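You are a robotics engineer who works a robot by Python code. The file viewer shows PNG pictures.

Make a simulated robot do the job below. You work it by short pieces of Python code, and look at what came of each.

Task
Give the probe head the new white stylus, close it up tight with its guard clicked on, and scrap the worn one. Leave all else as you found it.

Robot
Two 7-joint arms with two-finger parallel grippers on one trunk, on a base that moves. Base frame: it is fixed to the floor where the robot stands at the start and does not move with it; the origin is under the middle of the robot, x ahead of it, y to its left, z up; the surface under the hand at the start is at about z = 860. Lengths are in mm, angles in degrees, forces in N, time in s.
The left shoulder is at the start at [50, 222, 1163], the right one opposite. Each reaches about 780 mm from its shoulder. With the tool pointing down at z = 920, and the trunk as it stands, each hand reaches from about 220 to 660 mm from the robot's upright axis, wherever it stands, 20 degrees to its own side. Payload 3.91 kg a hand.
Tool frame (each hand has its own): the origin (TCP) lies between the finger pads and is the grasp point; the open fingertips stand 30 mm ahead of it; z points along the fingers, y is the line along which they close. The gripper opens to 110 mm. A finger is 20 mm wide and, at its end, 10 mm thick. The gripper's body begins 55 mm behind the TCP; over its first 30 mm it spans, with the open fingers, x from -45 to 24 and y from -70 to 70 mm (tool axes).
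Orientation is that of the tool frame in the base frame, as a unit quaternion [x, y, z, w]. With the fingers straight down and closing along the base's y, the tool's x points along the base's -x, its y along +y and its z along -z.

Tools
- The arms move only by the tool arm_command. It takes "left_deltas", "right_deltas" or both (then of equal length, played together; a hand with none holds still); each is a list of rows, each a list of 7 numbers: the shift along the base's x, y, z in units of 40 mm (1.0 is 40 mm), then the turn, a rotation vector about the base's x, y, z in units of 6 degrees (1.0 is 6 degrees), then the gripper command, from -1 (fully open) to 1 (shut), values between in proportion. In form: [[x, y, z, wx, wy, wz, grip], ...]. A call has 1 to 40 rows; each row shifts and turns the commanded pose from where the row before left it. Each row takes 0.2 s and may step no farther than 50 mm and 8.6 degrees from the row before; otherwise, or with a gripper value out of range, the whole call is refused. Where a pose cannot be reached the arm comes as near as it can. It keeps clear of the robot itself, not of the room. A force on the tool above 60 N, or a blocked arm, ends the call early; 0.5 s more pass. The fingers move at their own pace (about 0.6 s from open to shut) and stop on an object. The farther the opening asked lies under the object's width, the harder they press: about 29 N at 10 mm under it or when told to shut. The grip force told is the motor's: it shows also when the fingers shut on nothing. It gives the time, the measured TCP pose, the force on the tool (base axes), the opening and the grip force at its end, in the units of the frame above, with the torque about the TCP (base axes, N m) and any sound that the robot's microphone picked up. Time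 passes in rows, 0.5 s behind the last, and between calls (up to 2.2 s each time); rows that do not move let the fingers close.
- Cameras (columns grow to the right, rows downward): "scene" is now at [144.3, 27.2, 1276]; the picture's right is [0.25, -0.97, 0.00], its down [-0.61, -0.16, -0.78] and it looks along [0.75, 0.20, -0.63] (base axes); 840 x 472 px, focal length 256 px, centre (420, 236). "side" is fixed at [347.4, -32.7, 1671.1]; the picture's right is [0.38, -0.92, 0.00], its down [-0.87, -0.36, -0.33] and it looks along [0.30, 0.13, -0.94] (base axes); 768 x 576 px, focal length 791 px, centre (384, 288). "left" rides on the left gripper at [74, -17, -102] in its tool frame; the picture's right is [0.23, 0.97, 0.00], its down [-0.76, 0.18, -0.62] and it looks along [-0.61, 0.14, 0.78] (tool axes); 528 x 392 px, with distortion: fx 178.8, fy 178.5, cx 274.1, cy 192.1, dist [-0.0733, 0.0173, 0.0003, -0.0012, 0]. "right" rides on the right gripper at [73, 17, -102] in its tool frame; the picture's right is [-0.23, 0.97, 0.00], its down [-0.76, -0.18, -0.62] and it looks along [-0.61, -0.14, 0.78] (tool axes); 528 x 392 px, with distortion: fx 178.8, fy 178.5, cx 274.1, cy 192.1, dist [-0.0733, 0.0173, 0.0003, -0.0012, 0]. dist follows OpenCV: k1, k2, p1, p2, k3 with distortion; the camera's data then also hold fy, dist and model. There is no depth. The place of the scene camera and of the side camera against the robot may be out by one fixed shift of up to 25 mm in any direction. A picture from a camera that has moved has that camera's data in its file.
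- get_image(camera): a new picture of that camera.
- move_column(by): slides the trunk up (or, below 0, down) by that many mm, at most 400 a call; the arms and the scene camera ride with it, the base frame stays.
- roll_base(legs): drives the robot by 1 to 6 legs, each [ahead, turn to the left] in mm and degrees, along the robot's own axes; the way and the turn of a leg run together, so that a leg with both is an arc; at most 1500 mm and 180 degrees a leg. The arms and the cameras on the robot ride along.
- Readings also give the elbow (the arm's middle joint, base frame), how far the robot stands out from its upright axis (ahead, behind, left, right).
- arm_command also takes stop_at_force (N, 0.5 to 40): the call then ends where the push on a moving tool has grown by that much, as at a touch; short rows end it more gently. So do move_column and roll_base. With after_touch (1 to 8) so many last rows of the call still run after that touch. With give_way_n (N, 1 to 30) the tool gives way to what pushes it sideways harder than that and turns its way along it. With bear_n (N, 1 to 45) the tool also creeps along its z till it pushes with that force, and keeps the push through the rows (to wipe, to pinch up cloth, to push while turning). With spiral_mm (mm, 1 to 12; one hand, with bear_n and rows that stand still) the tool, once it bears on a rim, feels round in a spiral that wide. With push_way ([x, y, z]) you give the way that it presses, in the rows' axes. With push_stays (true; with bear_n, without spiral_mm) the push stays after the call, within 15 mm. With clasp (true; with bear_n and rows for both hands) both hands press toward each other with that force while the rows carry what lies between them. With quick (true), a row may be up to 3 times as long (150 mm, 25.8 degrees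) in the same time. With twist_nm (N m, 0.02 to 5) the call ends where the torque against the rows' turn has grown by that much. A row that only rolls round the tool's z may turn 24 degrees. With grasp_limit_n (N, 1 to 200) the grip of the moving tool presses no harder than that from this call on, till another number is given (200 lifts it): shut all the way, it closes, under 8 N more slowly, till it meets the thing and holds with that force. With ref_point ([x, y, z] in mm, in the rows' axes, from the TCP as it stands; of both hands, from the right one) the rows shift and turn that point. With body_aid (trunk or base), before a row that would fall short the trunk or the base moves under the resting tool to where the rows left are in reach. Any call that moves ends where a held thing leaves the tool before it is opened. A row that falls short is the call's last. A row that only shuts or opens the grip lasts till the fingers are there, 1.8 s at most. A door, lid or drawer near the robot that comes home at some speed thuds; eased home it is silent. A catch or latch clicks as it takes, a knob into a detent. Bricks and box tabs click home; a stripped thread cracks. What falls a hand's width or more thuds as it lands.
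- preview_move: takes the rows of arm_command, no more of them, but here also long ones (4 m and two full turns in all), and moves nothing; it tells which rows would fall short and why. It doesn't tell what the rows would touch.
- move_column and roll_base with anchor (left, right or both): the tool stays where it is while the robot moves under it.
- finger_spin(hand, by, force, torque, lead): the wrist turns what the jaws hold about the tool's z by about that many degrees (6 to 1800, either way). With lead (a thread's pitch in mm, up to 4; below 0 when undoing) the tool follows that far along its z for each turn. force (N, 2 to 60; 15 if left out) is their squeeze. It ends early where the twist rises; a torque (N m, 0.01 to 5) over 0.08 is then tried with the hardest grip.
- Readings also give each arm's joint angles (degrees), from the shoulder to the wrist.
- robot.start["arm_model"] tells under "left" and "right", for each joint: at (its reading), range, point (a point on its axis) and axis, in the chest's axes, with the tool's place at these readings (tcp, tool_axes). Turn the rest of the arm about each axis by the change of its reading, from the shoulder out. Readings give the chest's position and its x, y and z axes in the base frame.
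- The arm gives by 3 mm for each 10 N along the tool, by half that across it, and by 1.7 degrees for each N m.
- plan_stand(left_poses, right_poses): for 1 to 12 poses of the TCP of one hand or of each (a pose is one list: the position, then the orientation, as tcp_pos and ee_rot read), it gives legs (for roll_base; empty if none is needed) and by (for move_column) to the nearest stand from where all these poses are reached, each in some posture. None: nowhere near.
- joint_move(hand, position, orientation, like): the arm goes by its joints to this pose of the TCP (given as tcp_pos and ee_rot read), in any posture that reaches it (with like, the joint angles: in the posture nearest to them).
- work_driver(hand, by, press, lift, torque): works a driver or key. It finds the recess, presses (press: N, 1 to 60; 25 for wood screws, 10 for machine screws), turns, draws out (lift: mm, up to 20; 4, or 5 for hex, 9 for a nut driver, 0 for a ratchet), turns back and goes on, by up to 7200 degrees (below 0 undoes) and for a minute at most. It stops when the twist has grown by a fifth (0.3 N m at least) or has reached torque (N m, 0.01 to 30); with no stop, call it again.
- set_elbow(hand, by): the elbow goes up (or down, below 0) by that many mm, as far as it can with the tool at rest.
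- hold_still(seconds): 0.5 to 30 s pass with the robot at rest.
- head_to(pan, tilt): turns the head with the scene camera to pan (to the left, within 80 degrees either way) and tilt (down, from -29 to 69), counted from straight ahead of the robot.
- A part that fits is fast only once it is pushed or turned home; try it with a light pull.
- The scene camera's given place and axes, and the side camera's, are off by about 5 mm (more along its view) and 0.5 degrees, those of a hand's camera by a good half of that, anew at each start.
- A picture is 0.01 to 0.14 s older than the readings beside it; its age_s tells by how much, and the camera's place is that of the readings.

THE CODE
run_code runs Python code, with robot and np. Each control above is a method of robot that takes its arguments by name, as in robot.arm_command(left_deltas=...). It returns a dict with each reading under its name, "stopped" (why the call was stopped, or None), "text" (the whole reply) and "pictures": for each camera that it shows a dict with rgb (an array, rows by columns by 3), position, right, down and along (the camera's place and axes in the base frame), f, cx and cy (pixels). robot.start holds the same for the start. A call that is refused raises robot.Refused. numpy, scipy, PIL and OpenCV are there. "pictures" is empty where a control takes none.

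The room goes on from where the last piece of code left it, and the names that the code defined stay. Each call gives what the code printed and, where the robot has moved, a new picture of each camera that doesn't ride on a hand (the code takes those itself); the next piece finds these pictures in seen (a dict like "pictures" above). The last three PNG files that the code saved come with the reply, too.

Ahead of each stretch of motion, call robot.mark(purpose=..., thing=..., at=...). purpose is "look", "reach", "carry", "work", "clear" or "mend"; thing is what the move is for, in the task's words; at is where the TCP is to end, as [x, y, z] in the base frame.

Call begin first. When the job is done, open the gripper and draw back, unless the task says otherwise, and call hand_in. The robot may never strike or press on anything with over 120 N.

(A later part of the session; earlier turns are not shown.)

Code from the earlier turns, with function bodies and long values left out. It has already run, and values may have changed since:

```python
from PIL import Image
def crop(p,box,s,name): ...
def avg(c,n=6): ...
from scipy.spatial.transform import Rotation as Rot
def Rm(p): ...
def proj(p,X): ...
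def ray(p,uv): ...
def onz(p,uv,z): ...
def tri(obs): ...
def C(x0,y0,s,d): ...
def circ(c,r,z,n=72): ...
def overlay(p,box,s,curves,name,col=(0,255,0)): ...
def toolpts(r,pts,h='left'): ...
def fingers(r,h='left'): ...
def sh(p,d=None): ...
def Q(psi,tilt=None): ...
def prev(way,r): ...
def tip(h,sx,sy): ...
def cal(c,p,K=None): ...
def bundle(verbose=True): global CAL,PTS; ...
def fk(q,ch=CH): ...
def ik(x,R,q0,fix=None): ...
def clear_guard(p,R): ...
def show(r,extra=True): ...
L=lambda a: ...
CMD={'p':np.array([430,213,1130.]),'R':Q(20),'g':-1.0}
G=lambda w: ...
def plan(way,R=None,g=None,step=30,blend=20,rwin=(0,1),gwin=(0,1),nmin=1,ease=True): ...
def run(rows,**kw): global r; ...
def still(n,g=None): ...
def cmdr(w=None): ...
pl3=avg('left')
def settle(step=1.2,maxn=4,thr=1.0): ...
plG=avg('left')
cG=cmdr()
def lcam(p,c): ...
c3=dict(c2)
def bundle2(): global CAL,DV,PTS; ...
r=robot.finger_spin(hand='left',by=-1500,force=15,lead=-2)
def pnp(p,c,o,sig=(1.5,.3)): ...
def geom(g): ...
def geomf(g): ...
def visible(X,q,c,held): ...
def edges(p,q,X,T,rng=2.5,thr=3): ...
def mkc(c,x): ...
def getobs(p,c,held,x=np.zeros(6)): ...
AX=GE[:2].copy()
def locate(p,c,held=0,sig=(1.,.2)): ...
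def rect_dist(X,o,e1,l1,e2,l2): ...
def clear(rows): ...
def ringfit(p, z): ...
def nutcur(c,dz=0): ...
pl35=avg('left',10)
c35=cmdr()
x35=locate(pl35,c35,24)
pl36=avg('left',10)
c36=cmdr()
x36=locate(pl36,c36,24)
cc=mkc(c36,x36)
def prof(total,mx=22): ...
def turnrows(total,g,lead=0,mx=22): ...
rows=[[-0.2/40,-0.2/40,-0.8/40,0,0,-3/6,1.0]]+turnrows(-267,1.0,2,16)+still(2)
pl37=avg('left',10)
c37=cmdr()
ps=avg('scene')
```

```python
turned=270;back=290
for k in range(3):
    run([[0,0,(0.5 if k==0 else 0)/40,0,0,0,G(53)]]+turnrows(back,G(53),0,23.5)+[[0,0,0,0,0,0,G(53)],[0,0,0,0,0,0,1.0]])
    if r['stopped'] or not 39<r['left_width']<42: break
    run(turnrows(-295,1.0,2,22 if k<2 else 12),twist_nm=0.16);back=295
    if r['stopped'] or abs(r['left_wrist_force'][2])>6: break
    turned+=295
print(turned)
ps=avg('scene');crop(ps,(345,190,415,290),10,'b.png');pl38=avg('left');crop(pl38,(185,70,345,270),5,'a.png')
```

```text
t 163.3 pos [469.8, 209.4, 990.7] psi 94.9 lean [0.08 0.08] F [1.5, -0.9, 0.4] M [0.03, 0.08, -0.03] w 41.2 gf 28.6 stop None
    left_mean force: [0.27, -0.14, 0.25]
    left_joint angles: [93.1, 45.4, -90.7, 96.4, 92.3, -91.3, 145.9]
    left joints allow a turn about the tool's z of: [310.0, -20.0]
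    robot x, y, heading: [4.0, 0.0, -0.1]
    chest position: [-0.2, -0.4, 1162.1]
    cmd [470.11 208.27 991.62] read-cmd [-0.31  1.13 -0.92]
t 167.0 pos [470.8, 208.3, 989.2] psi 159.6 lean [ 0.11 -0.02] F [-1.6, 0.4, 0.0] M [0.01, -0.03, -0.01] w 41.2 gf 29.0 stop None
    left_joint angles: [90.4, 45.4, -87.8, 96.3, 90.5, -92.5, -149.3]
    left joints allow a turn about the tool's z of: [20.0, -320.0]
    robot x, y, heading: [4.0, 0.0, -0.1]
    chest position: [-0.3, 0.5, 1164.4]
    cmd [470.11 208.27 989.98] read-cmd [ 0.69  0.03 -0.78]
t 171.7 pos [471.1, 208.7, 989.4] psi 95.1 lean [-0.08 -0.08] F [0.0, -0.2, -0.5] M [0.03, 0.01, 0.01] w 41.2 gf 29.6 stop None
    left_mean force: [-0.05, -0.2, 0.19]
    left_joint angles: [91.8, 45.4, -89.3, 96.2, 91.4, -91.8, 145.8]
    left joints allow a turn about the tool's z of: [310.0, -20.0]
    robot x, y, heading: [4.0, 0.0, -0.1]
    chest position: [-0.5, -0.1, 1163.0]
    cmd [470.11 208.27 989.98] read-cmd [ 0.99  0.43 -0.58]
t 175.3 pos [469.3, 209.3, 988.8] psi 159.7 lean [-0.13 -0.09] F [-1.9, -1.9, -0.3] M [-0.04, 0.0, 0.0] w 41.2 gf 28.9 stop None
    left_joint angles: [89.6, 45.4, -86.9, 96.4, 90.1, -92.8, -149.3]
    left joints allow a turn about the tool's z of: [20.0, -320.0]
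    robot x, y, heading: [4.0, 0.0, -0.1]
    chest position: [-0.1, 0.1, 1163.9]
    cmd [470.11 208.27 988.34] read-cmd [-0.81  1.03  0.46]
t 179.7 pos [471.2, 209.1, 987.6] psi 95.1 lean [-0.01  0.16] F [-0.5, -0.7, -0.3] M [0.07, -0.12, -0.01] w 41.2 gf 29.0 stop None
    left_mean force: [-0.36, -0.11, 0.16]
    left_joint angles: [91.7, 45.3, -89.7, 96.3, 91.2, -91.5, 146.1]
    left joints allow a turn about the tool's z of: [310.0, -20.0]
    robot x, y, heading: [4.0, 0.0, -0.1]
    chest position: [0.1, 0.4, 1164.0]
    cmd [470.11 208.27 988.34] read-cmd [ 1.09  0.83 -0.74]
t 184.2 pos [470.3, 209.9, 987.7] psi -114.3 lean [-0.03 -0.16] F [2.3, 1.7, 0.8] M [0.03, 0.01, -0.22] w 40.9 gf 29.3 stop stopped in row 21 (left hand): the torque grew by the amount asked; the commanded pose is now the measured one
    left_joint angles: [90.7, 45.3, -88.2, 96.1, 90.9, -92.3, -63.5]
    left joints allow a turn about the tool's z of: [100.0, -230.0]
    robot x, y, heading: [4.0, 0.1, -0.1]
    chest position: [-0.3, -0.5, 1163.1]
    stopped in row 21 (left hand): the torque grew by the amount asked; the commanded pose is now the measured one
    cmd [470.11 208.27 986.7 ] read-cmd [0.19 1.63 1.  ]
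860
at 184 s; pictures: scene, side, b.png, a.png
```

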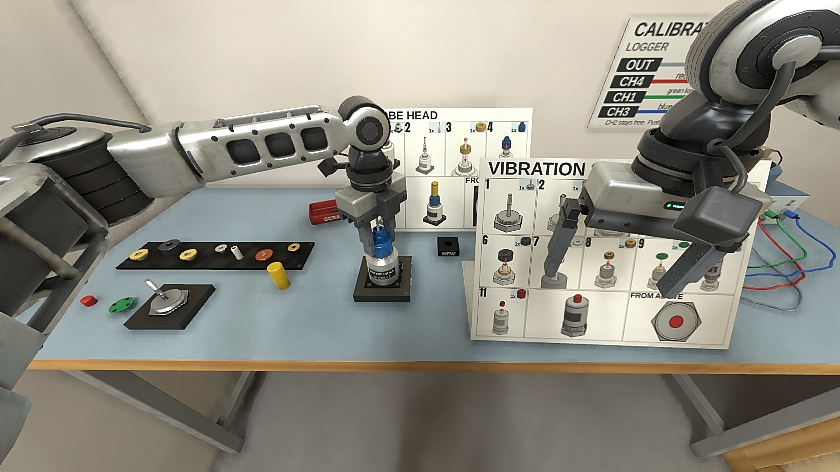

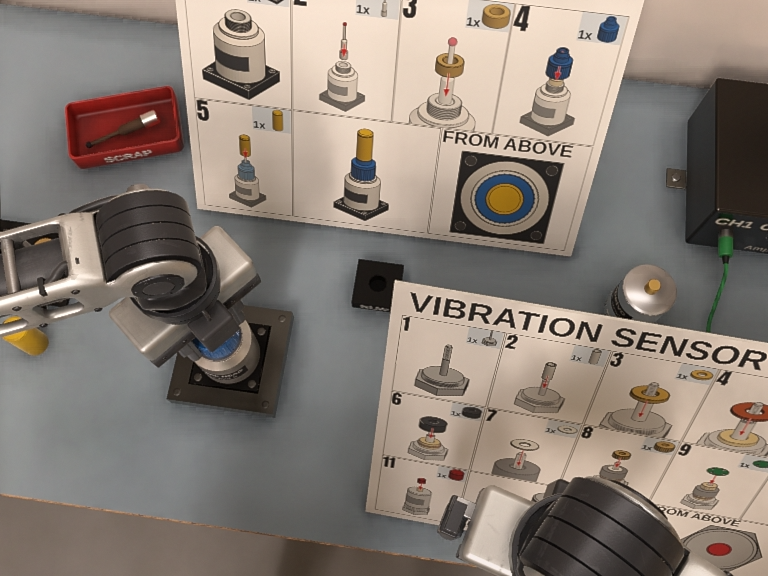

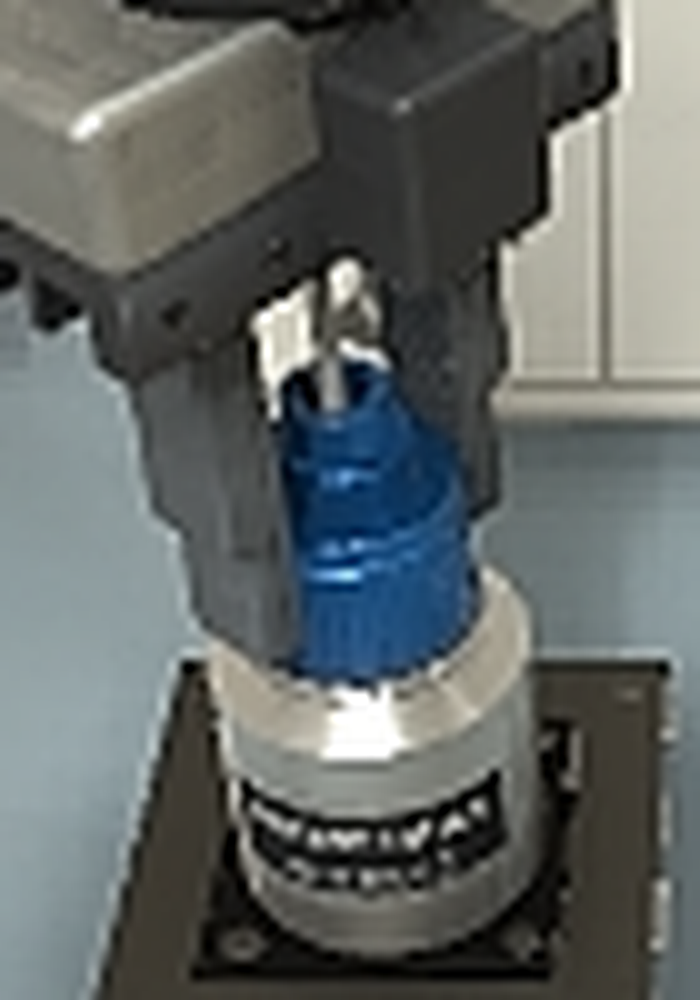

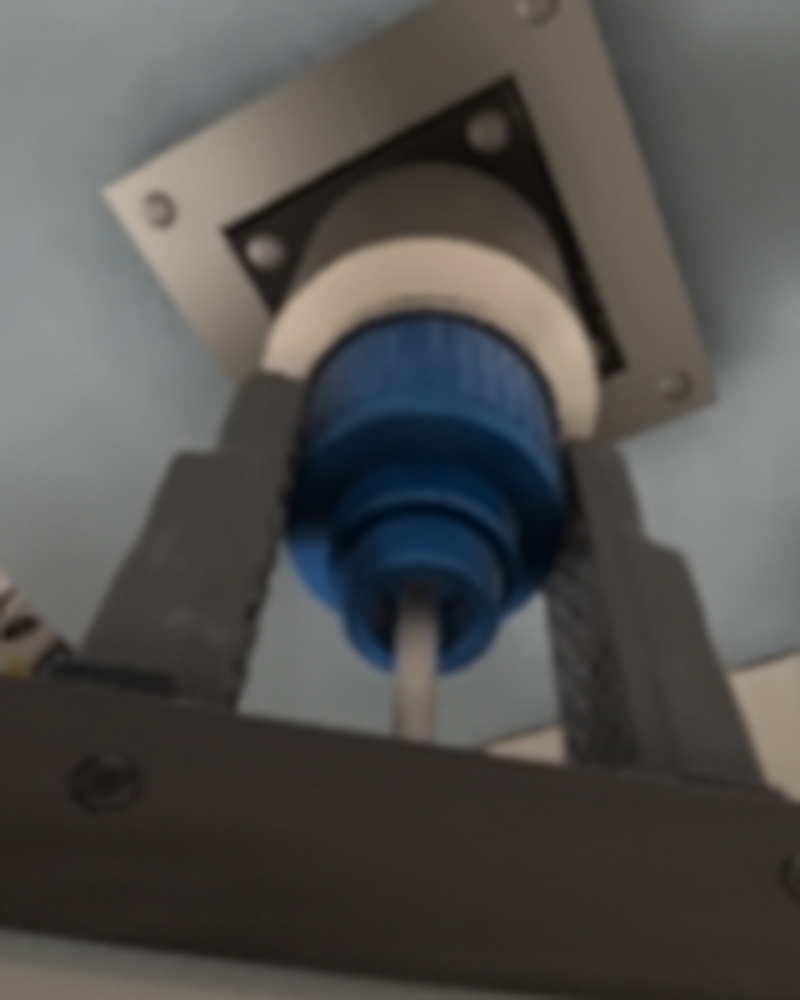

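```python
CMD['R']=Q(-114);CMD['p']=np.r_[AX,987.3]
for k in range(8):
    run([[0,0,0,0,0,-2/6,1.0]]*(3 if k==0 else 2))
    if r['left_moment'][2]>0.41 or r['stopped']: break
```

```text
t 185.1 pos [471.3, 209.4, 987.7] psi -119.6 lean [-0.16  0.04] F [-0.3, 0.2, 1.3] M [0.0, -0.04, 0.09] w 40.4 gf 28.4 stop None
    left_joint angles: [90.5, 45.2, -88.0, 96.1, 90.7, -92.3, -68.7]
    left joints allow a turn about the tool's z of: [100.0, -240.0]
    robot x, y, heading: [4.0, 0.0, -0.1]
    chest position: [-0.6, -1.0, 1163.2]
    cmd [470.31 208.47 987.3 ] read-cmd [0.99 0.93 0.4 ]
t 185.8 pos [471.1, 209.5, 987.6] psi -123.4 lean [0. 0.] F [-0.1, -0.3, 0.1] M [0.0, 0.0, 0.21] w 40.6 gf 28.4 stop None
    left_joint angles: [90.4, 45.3, -87.9, 96.2, 90.6, -92.4, -72.4]
    left joints allow a turn about the tool's z of: [90.0, -240.0]
    robot x, y, heading: [4.0, 0.0, -0.1]
    chest position: [-0.6, -0.8, 1163.1]
    cmd [470.31 208.47 987.3 ] read-cmd [0.79 1.03 0.3 ]
t 186.5 pos [471.1, 209.5, 987.6] psi -127.2 lean [-0.1  -0.05] F [0.4, 0.7, 3.3] M [-0.01, 0.0, 0.24] w 40.5 gf 29.0 stop None
    left_joint angles: [90.3, 45.3, -87.7, 96.2, 90.5, -92.5, -76.3]
    left joints allow a turn about the tool's z of: [90.0, -250.0]
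    robot x, y, heading: [4.0, 0.0, -0.1]
    chest position: [-0.7, -0.9, 1163.2]
    cmd [470.31 208.47 987.3 ] read-cmd [0.79 1.03 0.3 ]
t 187.2 pos [471.1, 209.5, 987.6] psi -131.5 lean [-0.06 -0.15] F [0.3, -0.9, 0.5] M [0.03, 0.02, 0.28] w 40.5 gf 28.6 stop None
    left_joint angles: [90.2, 45.3, -87.5, 96.2, 90.5, -92.6, -80.5]
    left joints allow a turn about the tool's z of: [90.0, -250.0]
    robot x, y, heading: [4.0, 0.0, -0.1]
    chest position: [-0.5, -0.8, 1163.1]
    cmd [470.31 208.47 987.3 ] read-cmd [0.79 1.03 0.3 ]
t 187.9 pos [471.1, 209.5, 987.6] psi -135.2 lean [-0.11 -0.04] F [-0.4, -0.6, -0.3] M [-0.01, 0.01, 0.3] w 40.5 gf 29.0 stop None
    left_joint angles: [90.0, 45.3, -87.4, 96.2, 90.4, -92.7, -84.3]
    left joints allow a turn about the tool's z of: [80.0, -250.0]
    robot x, y, heading: [4.0, 0.0, -0.1]
    chest position: [-0.5, -0.8, 1163.1]
    cmd [470.31 208.47 987.3 ] read-cmd [0.79 1.03 0.3 ]
t 188.8 pos [471.5, 209.9, 987.6] psi -138.7 lean [-0.15  0.07] F [-0.5, 2.4, 0.6] M [0.03, 0.0, 0.66] w 40.4 gf 28.9 stop None
    left_joint angles: [90.8, 45.2, -88.6, 96.1, 90.8, -92.0, -87.8]
    left joints allow a turn about the tool's z of: [80.0, -260.0]
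    robot x, y, heading: [4.0, 0.0, -0.1]
    chest position: [-0.3, 0.3, 1165.0]
    cmd [470.31 208.47 987.3 ] read-cmd [1.19 1.43 0.3 ]
at 189 s; pictures: scene, side
```

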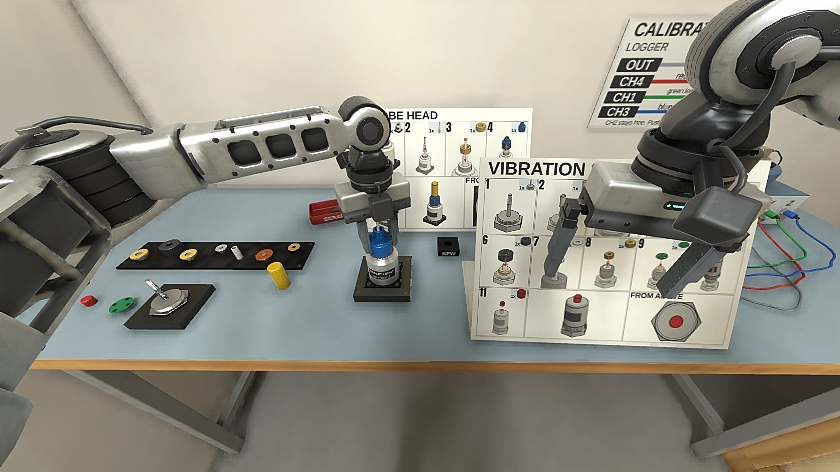

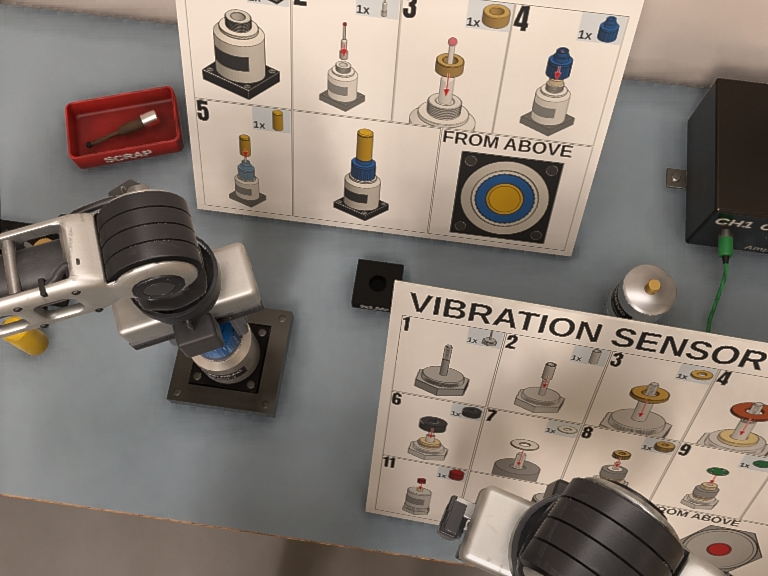

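```python
robot.mark(purpose='clear',thing='blue nut of the probe head',at=L([*AX,987.5]))
run([[0,0,0,0,0,0,G(54)]])
pl39=avg('left');c39=cmdr();x39=locate(pl39,c39,0)
CMD['p']+=0.7*x39[:3]
PG2=np.array([403.6,411.2])
rows=plan([[*AX,1100],[*PG2,1065],[*PG2,909]],g=G(46),gwin=(.3,.7),step=36,blend=[20,70])+[[0,0,-d_/40,0,0,0,G(46)] for d_ in (5,3)]+still(2,G(46))
pv=robot.preview_move(left_deltas=rows)['text'];print(len(rows),pv,clear(rows).min(0))
if 'short' not in pv:
    robot.mark(purpose='reach',thing='guard',at=L([*PG2,901]))
    run(rows)
pl40=avg('left');c40=cmdr();ps=avg('scene');pd=avg('side')
def gcur(c): return [circ(c['left_tcp_pos'],r_,z-1032+c['left_tcp_pos'][2]) for r_,z in [(13.1,1044.5),(13.1,990.5)]]
overlay(cal('left',lcam(pl40,c40)),(230,125,310,220),9,gcur(c40),'a1.png');overlay(cal('left',lcam(plG,cG)),(230,125,310,220),9,gcur(cG),'a2.png')
Image.fromarray(np.hstack([Image.open('a1.png'),Image.open('a2.png')])).save('a.png')
crop(ps,(340,185,420,305),8,'b.png');crop(pd,(150,270,310,430),7,'c.png')
```

```text
t 189.3 pos [472.2, 206.9, 988.3] psi -139.8 lean [0. 0.] F [-0.9, 0.7, 0.1] M [0.0, 0.0, -0.01] w 54.4 gf 0.0 stop None
    left_mean force: [-0.07, 0.66, 0.07]
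    left_joint angles: [90.9, 45.0, -88.7, 96.0, 90.9, -91.9, -88.6]
    left joints allow a turn about the tool's z of: [80.0, -260.0]
    robot x, y, heading: [4.0, 0.0, -0.1]
    chest position: [-0.2, -0.0, 1164.9]
    cmd [470.31 208.47 987.3 ] read-cmd [ 1.89 -1.57  1.  ]
    locate [ 0.8  -1.07  0.29 -0.06  0.24  0.32] n 105 med 0.2
22 every row is in reach [ 93. 171. 871.]
t 193.8 pos [402.8, 412.7, 900.4] psi -139.9 lean [-0.28 -0.23] F [-0.2, 0.0, 1.1] M [-0.01, -0.03, -0.02] w 47.2 gf 0.0 stop None
    left_mean force: [-0.42, 0.07, -0.47]
    left_joint angles: [80.1, 76.5, -92.0, 99.5, 86.1, -79.1, -116.3]
    left joints allow a turn about the tool's z of: [50.0, -280.0]
    robot x, y, heading: [4.0, 0.0, -0.1]
    chest position: [-0.2, -0.0, 1165.1]
    cmd [403.6 411.2 901. ] read-cmd [-0.8  1.5 -0.6]
at 194 s; pictures: scene, side, a.png, b.png, c.png
```

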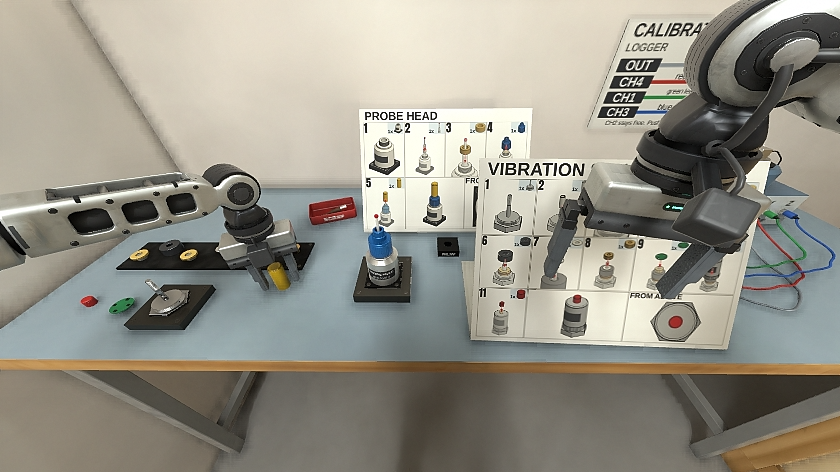

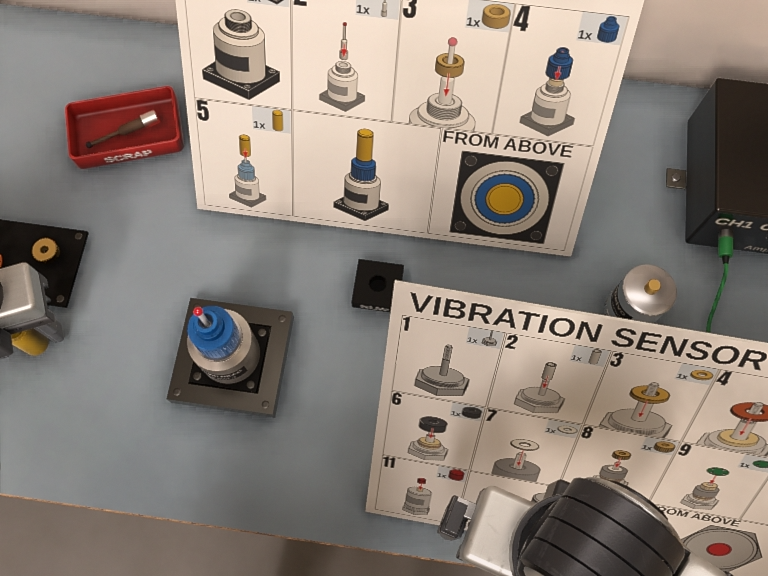

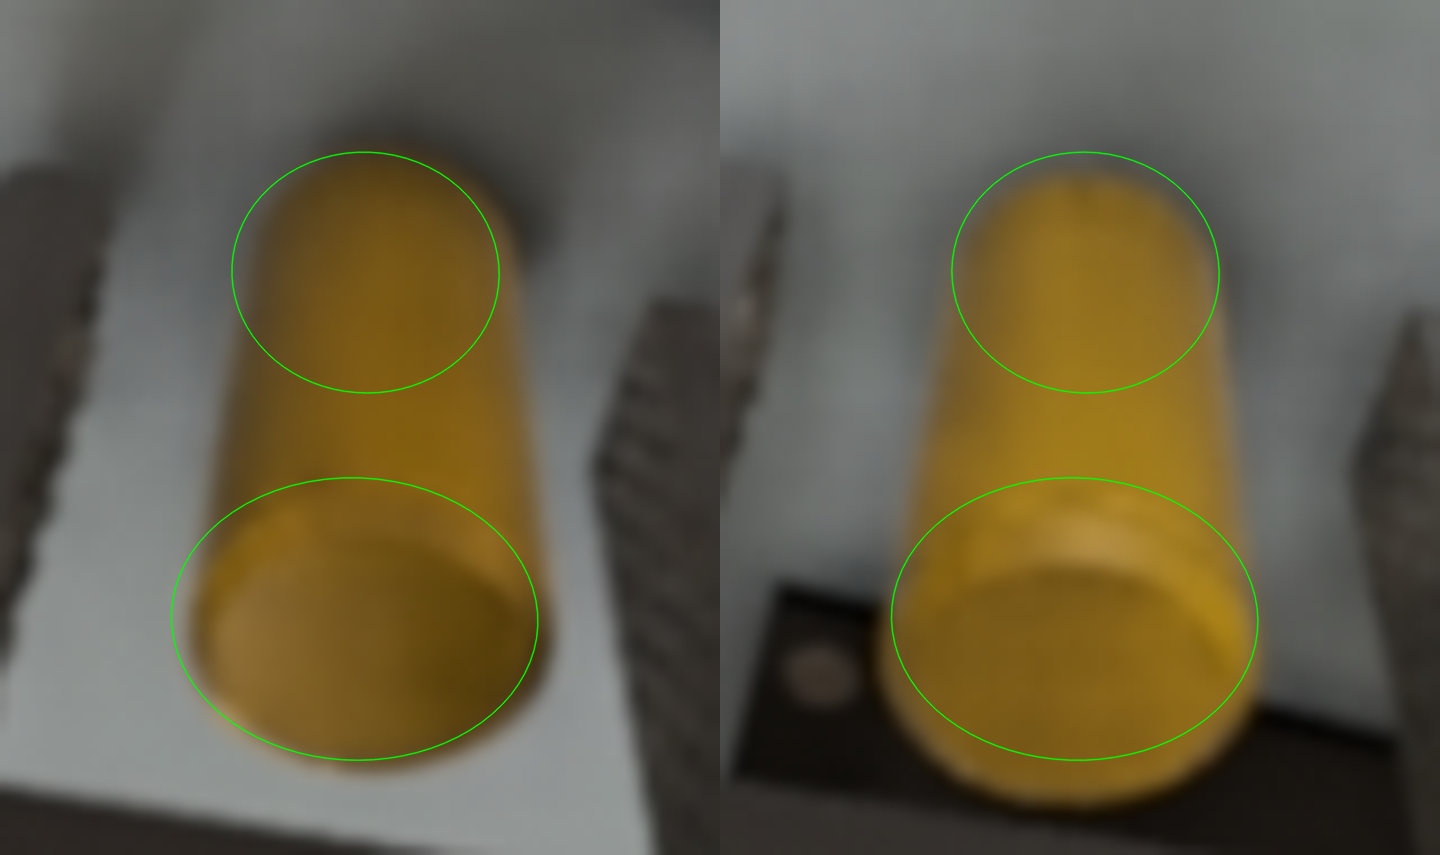

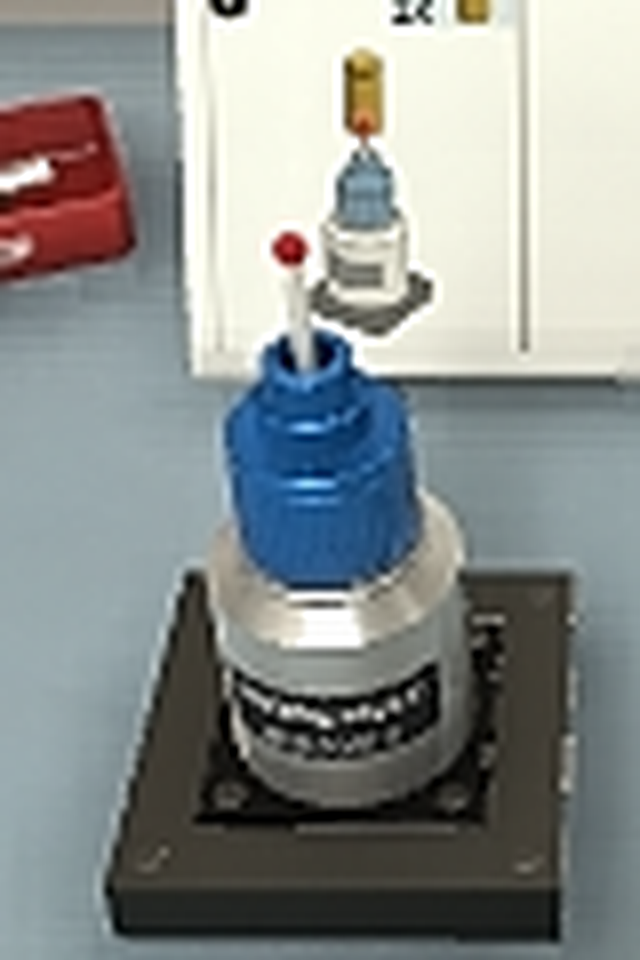

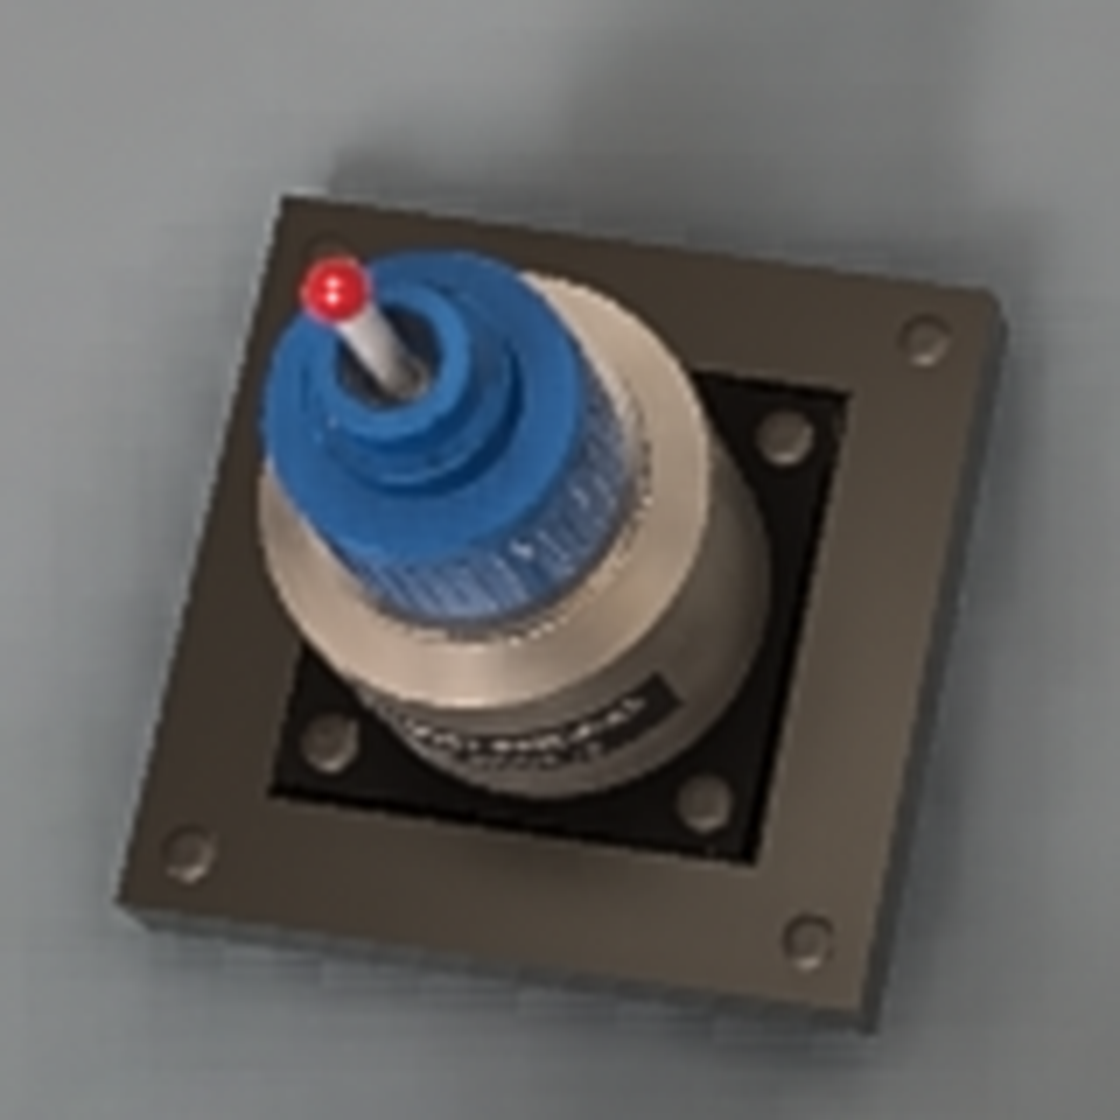

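```python
d=CMD['R'].apply([0.2,1.3,0])/40
run([L([d[0],d[1],0,0,0,0,G(36)]),[0,0,0,0,0,0,1.0]]+still(1,1.0))
pl41=avg('left');c41=cmdr()
if 24<r['left_width']<27.5:
    CMD['p'][:2]+=np.array([-0.4,0.6])
    rows=plan([[*PG2,1100],[*AX,1108],[*AX,1050]],step=33,blend=[80,16])+still(2)
    pv=robot.preview_move(left_deltas=rows)['text'];print(len(rows),pv,clear(rows).min(0))
    robot.mark(purpose='carry',thing='guard',at=L([*AX,1032]))
    run(rows)
pl42=avg('left',10);c42=cmdr();x42=locate(pl42,c42,16);ps=avg('scene')
cc=mkc(c42,x42);print('axis in tool',Rot.from_quat(cc['left_ee_rot']).inv().apply(np.r_[AX,1000]-cc['left_tcp_pos']))
overlay(cal('left',lcam(pl42,c42)),(230,105,310,220),9,gcur(c42)+[circ(AX,21.2,978),circ(AX,31.5,936.9)],'a1.png');overlay(cal('left',lcam(pl3,c3)),(230,105,310,220),9,gcur(c3),'a2.png')
Image.fromarray(np.hstack([Image.open('a1.png'),Image.open('a2.png')])).save('a.png')
crop(ps,(345,175,415,275),10,'b.png');crop(pl42,(230,105,310,220),9,'c.png')
```

```text
t 194.7 pos [403.9, 410.6, 901.5] psi -139.9 lean [-0.28 -0.23] F [1.1, 0.1, -1.4] M [0.02, 0.0, -0.01] w 25.7 gf 29.0 stop None
    left_mean force: [-0.29, -0.22, -0.29]
    left_joint angles: [80.1, 76.4, -92.0, 99.6, 86.1, -79.2, -116.1]
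    left joints allow a turn about the tool's z of: [50.0, -280.0]
    robot x, y, heading: [4.0, 0.0, -0.1]
    chest position: [-0.2, -0.0, 1165.1]
    cmd [404.59 410.33 901.  ] read-cmd [-0.69  0.27  0.5 ]
21 every row is in reach [ 94. 182. 880.]
t 199.0 pos [471.0, 208.6, 1049.7] psi -139.9 lean [-0.32 -0.12] F [0.1, -0.3, 0.2] M [-0.04, -0.01, 0.0] w 25.7 gf 28.5 stop None
    left_mean force: [0.77, 0.19, -0.02]
    left_joint angles: [96.5, 44.3, -84.9, 94.1, 95.8, -99.3, -89.3]
    left joints allow a turn about the tool's z of: [80.0, -260.0]
    robot x, y, heading: [4.0, 0.0, -0.1]
    chest position: [-0.2, -0.0, 1164.6]
    cmd [ 470.31  208.47 1050.  ] read-cmd [ 0.69  0.13 -0.3 ]
    locate [ 0.06  0.22 -0.36 -0.09  0.25  0.18] n 125 med 0.1
axis in tool [ 0.02  0.21 49.64]
at 199 s; pictures: scene, side, a.png, b.png, c.png
```

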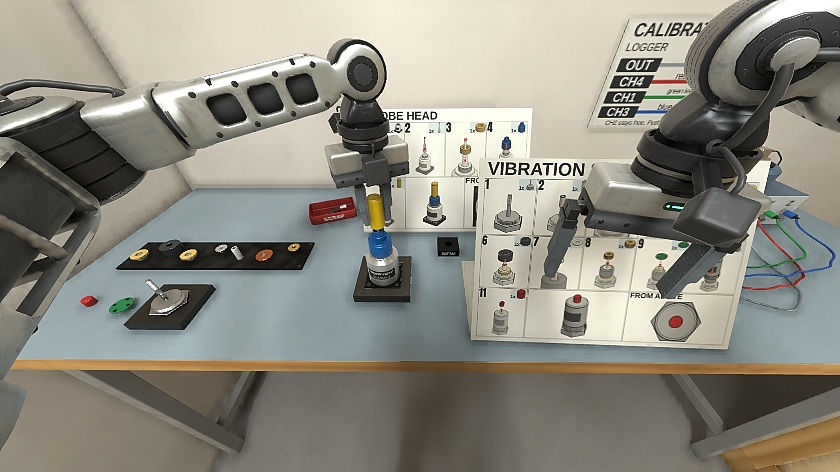

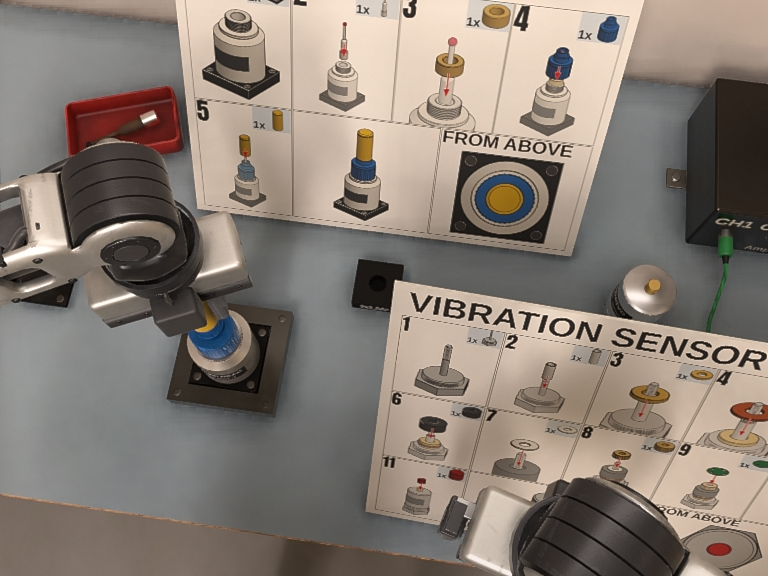

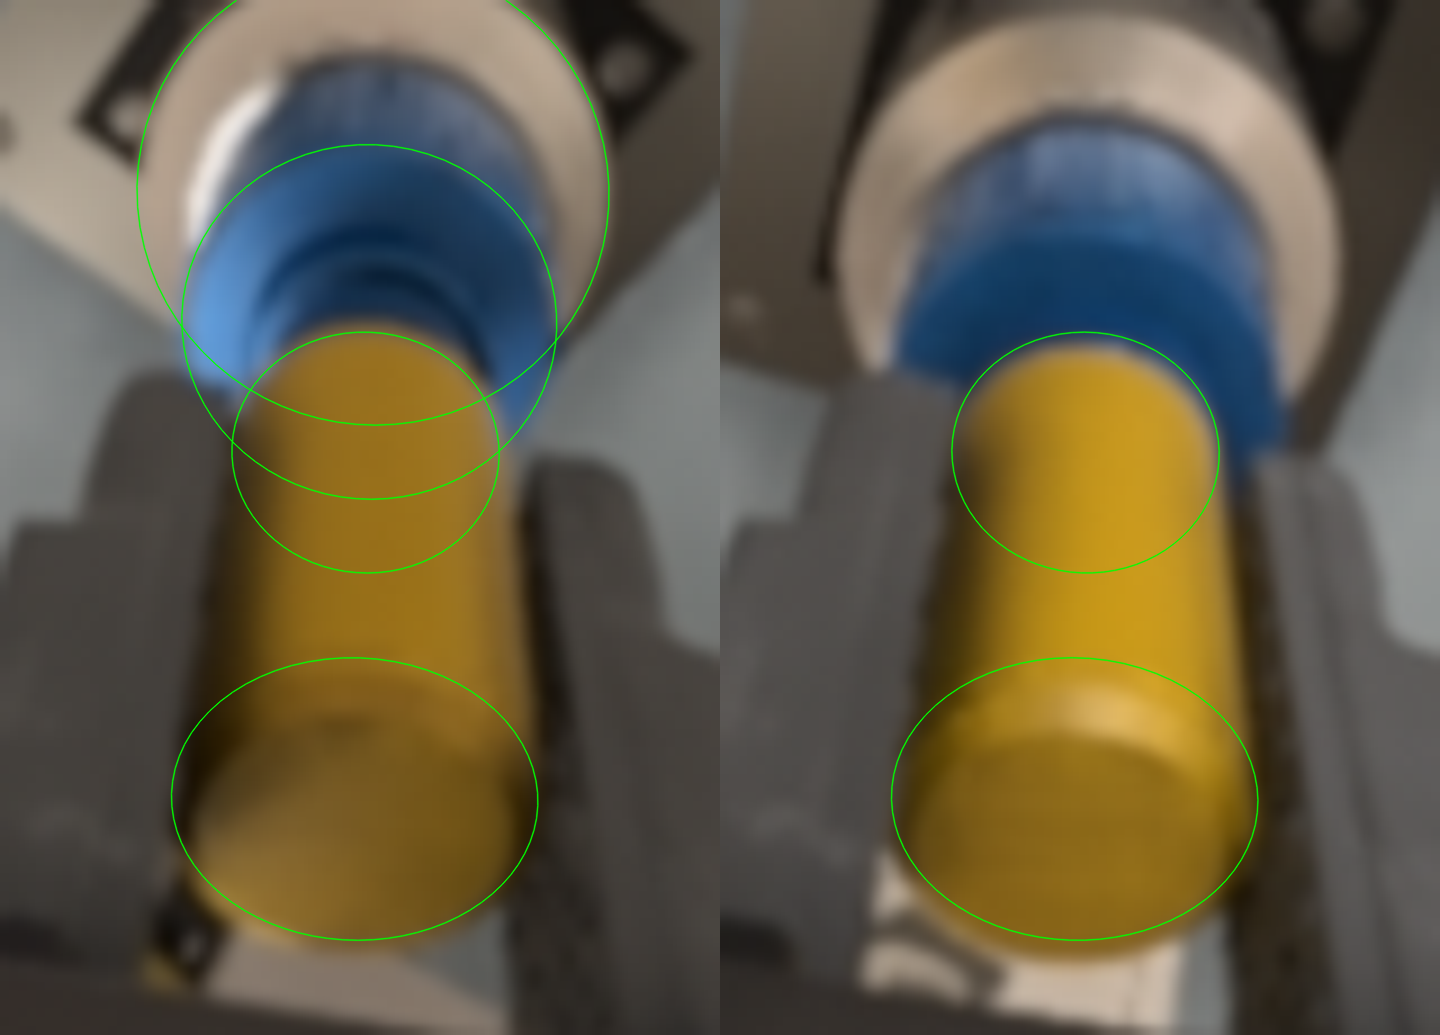

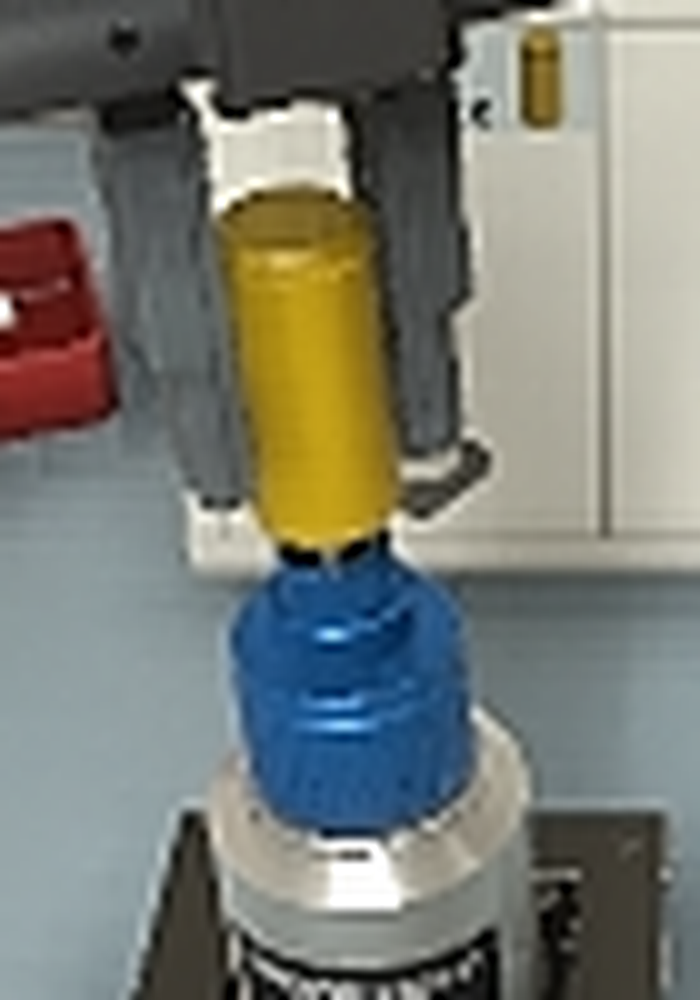

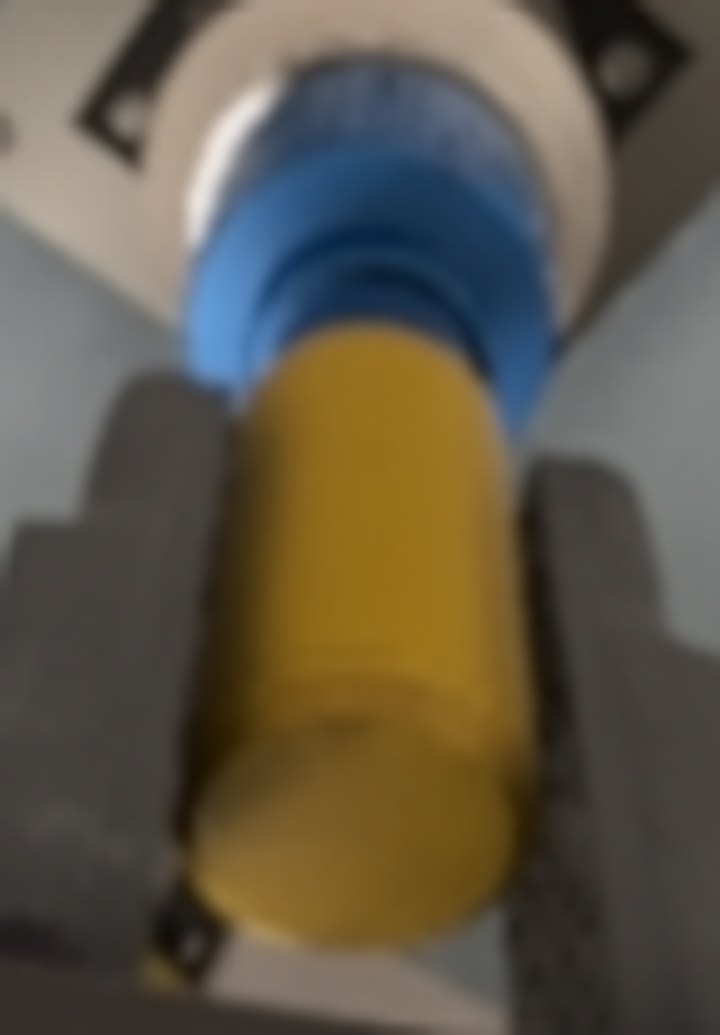

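```python
robot.mark(purpose='work',thing='guard',at=L([*AX,1032]))
d=CMD['R'].apply([-0.25,0,0])/40
run([L([d[0],d[1],-3/40,0,0,0,1.0])]+[[0,0,-d_/40,0,0,0,1.0] for d_ in (3,2,2,2,2,1.5,1.5,1)]+still(2),stop_at_force=6)
if r['stopped']: CMD['p'][2]=r['left_tcp_pos'][2]
pl43=avg('left',10);c43=cmdr();x43=locate(pl43,c43,16);ps=avg('scene')
crop(ps,(345,175,415,275),10,'b.png');crop(pl43,(230,105,310,220),9,'c.png')
```

```text
t 201.4 pos [470.3, 208.9, 1032.2] psi -139.9 lean [-0.28 -0.23] F [0.1, 0.6, 2.1] M [0.02, 0.0, 0.02] w 25.7 gf 28.8 stop None
    left_mean force: [0.16, -0.19, 1.45]
    left_joint angles: [94.6, 44.7, -85.4, 94.9, 94.3, -97.5, -89.1]
    left joints allow a turn about the tool's z of: [80.0, -260.0]
    robot x, y, heading: [4.0, 0.0, -0.1]
    chest position: [-0.3, -0.0, 1164.7]
    cmd [ 470.12  208.31 1032.  ] read-cmd [0.18 0.59 0.2 ]
    locate [ 0.22  0.41  0.07 -0.09  0.25  0.03] n 120 med 0.19
at 201 s; pictures: scene, side, b.png, c.png
```

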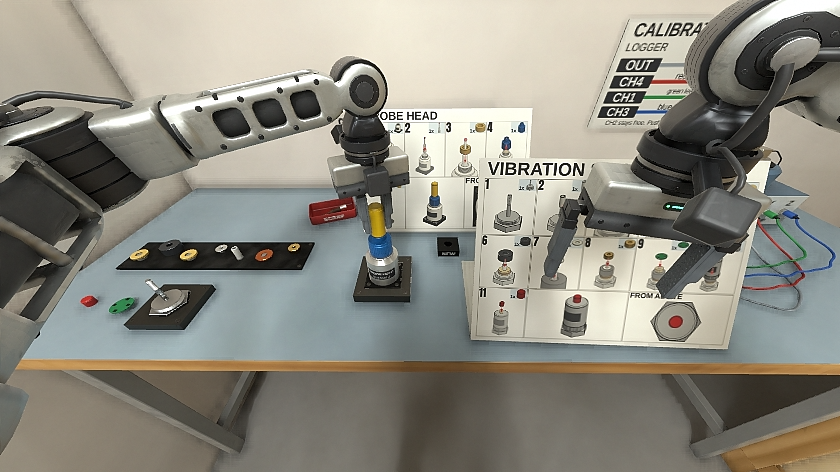

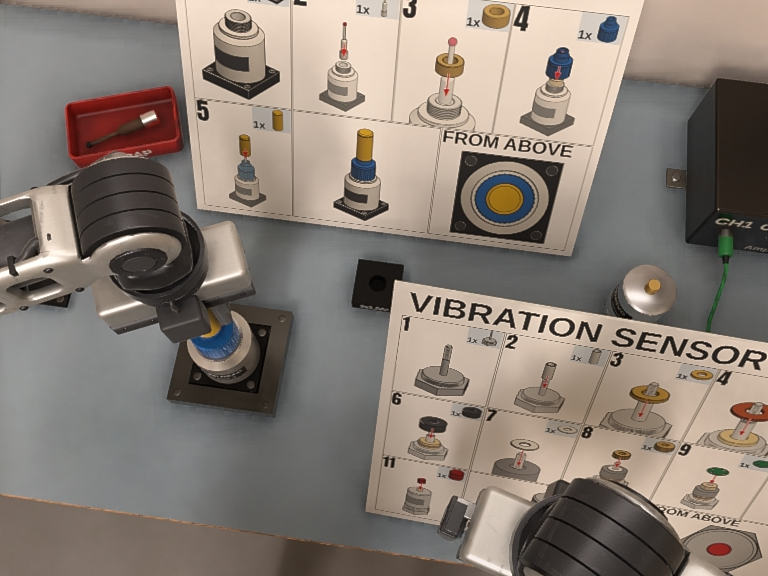

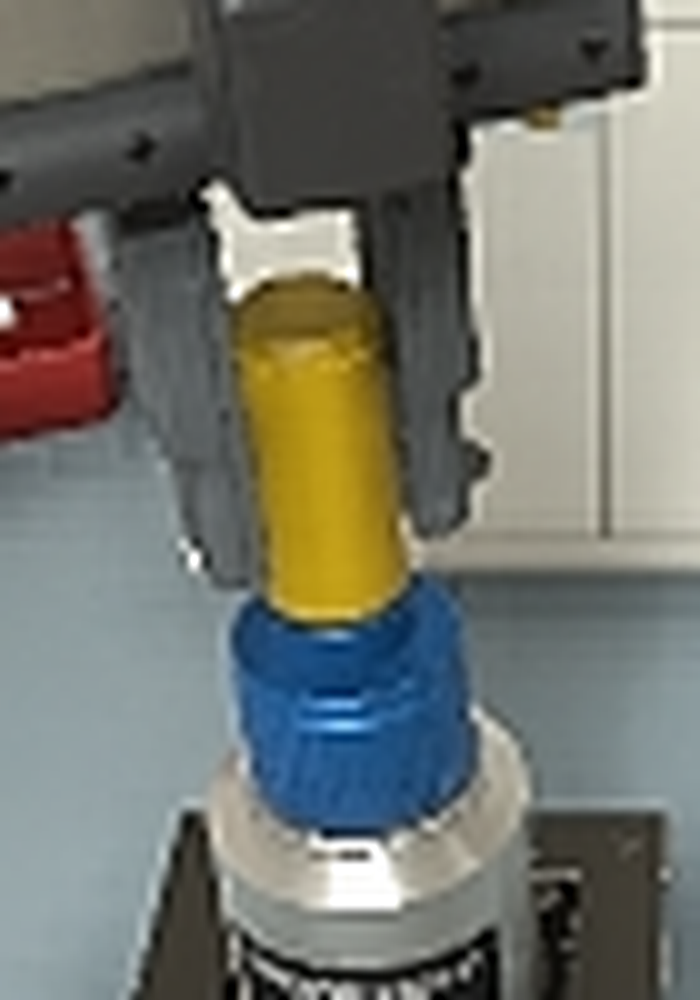

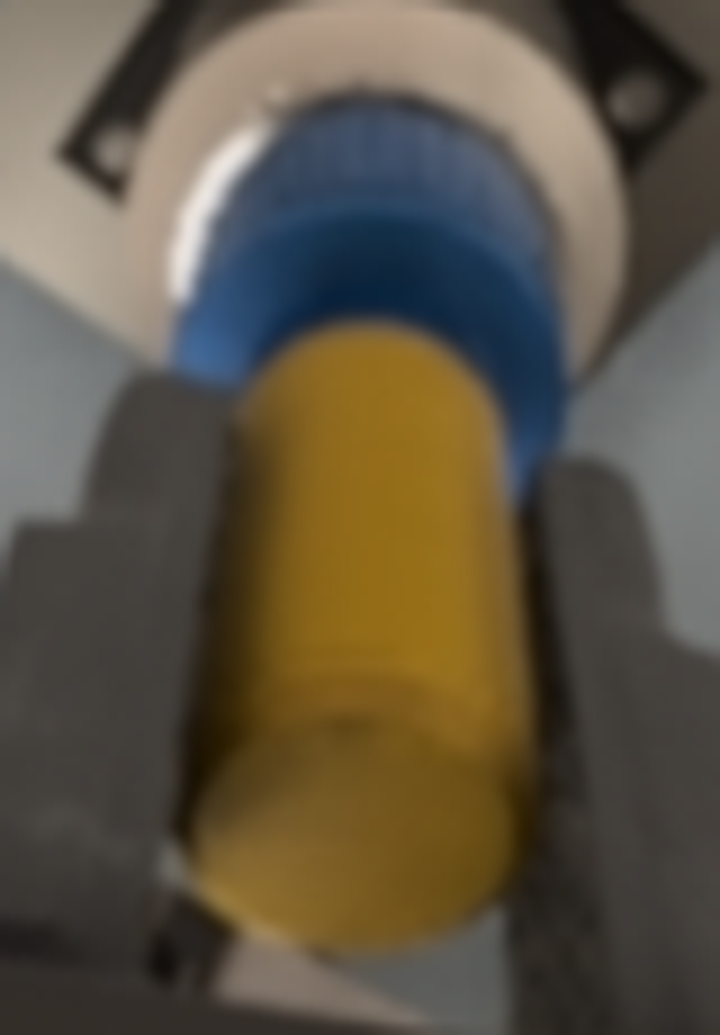

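```python
for k in range(4):
    run([[0,0,-1/40,0,0,0,1.0]]*(3 if k==0 else 2)+still(2))
    if 'click' in r['text'] or r['left_mean force'][2]>20 or r['stopped']: break
pl44=avg('left',10);c44=cmdr();c44['left_tcp_pos'][2]=r['left_tcp_pos'][2];x44=locate(pl44,c44,16);crop(pl44,(230,105,310,220),9,'c.png')
```

```text
t 202.5 pos [470.2, 208.8, 1032.0] psi -139.9 lean [-0.18 -0.19] F [0.5, 0.8, 6.4] M [0.01, 0.04, -0.01] w 25.7 gf 29.2 stop None
    left_mean force: [0.06, 0.39, 6.25]
    left_joint angles: [94.5, 44.7, -85.4, 94.9, 94.3, -97.4, -89.1]
    left joints allow a turn about the tool's z of: [80.0, -260.0]
    robot x, y, heading: [4.0, 0.0, -0.1]
    chest position: [-0.6, -0.2, 1164.7]
    cmd [ 470.12  208.31 1029.  ] read-cmd [0.08 0.49 3.  ]
t 203.4 pos [470.2, 208.7, 1031.9] psi -139.9 lean [-0.07 -0.15] F [1.1, 1.2, 9.1] M [0.03, 0.0, 0.01] w 25.7 gf 28.6 stop None
    left_mean force: [-0.5, 0.67, 9.62]
    left_joint angles: [94.5, 44.7, -85.4, 95.0, 94.1, -97.3, -89.1]
    left joints allow a turn about the tool's z of: [80.0, -260.0]
    robot x, y, heading: [4.0, 0.0, -0.1]
    chest position: [-1.4, -0.6, 1162.7]
    cmd [ 470.12  208.31 1027.  ] read-cmd [0.08 0.39 4.9 ]
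t 204.3 pos [470.1, 208.6, 1030.8] psi -139.8 lean [-0.2  -0.44] F [-1.5, -0.7, 10.7] M [0.0, 0.13, 0.02] w 25.7 gf 28.9 stop None
    left_mean force: [-1.45, -0.98, 11.49]
    left_joint angles: [94.3, 44.7, -85.4, 94.8, 94.2, -97.3, -89.3]
    left joints allow a turn about the tool's z of: [80.0, -260.0]
    robot x, y, heading: [4.0, 0.0, -0.1]
    chest position: [-1.6, -0.9, 1162.7]
    heard: snap
    cmd [ 470.12  208.31 1025.  ] read-cmd [-0.02  0.29  5.8 ]
t 205.2 pos [469.9, 208.6, 1030.8] psi -139.8 lean [-0.14 -0.29] F [-0.3, -0.6, 15.9] M [0.02, 0.16, -0.02] w 25.7 gf 29.2 stop None
    left_mean force: [0.43, -0.68, 15.22]
    left_joint angles: [94.3, 44.8, -85.3, 94.9, 94.1, -97.3, -89.3]
    left joints allow a turn about the tool's z of: [80.0, -260.0]
    robot x, y, heading: [4.0, 0.0, -0.1]
    chest position: [-1.6, -0.9, 1162.7]
    cmd [ 470.12  208.31 1023.  ] read-cmd [-0.22  0.29  7.8 ]
    locate [-0.07  0.2   0.04 -0.18  0.17 -0.  ] n 120 med 0.11
at 205 s; pictures: scene, side, c.png
```

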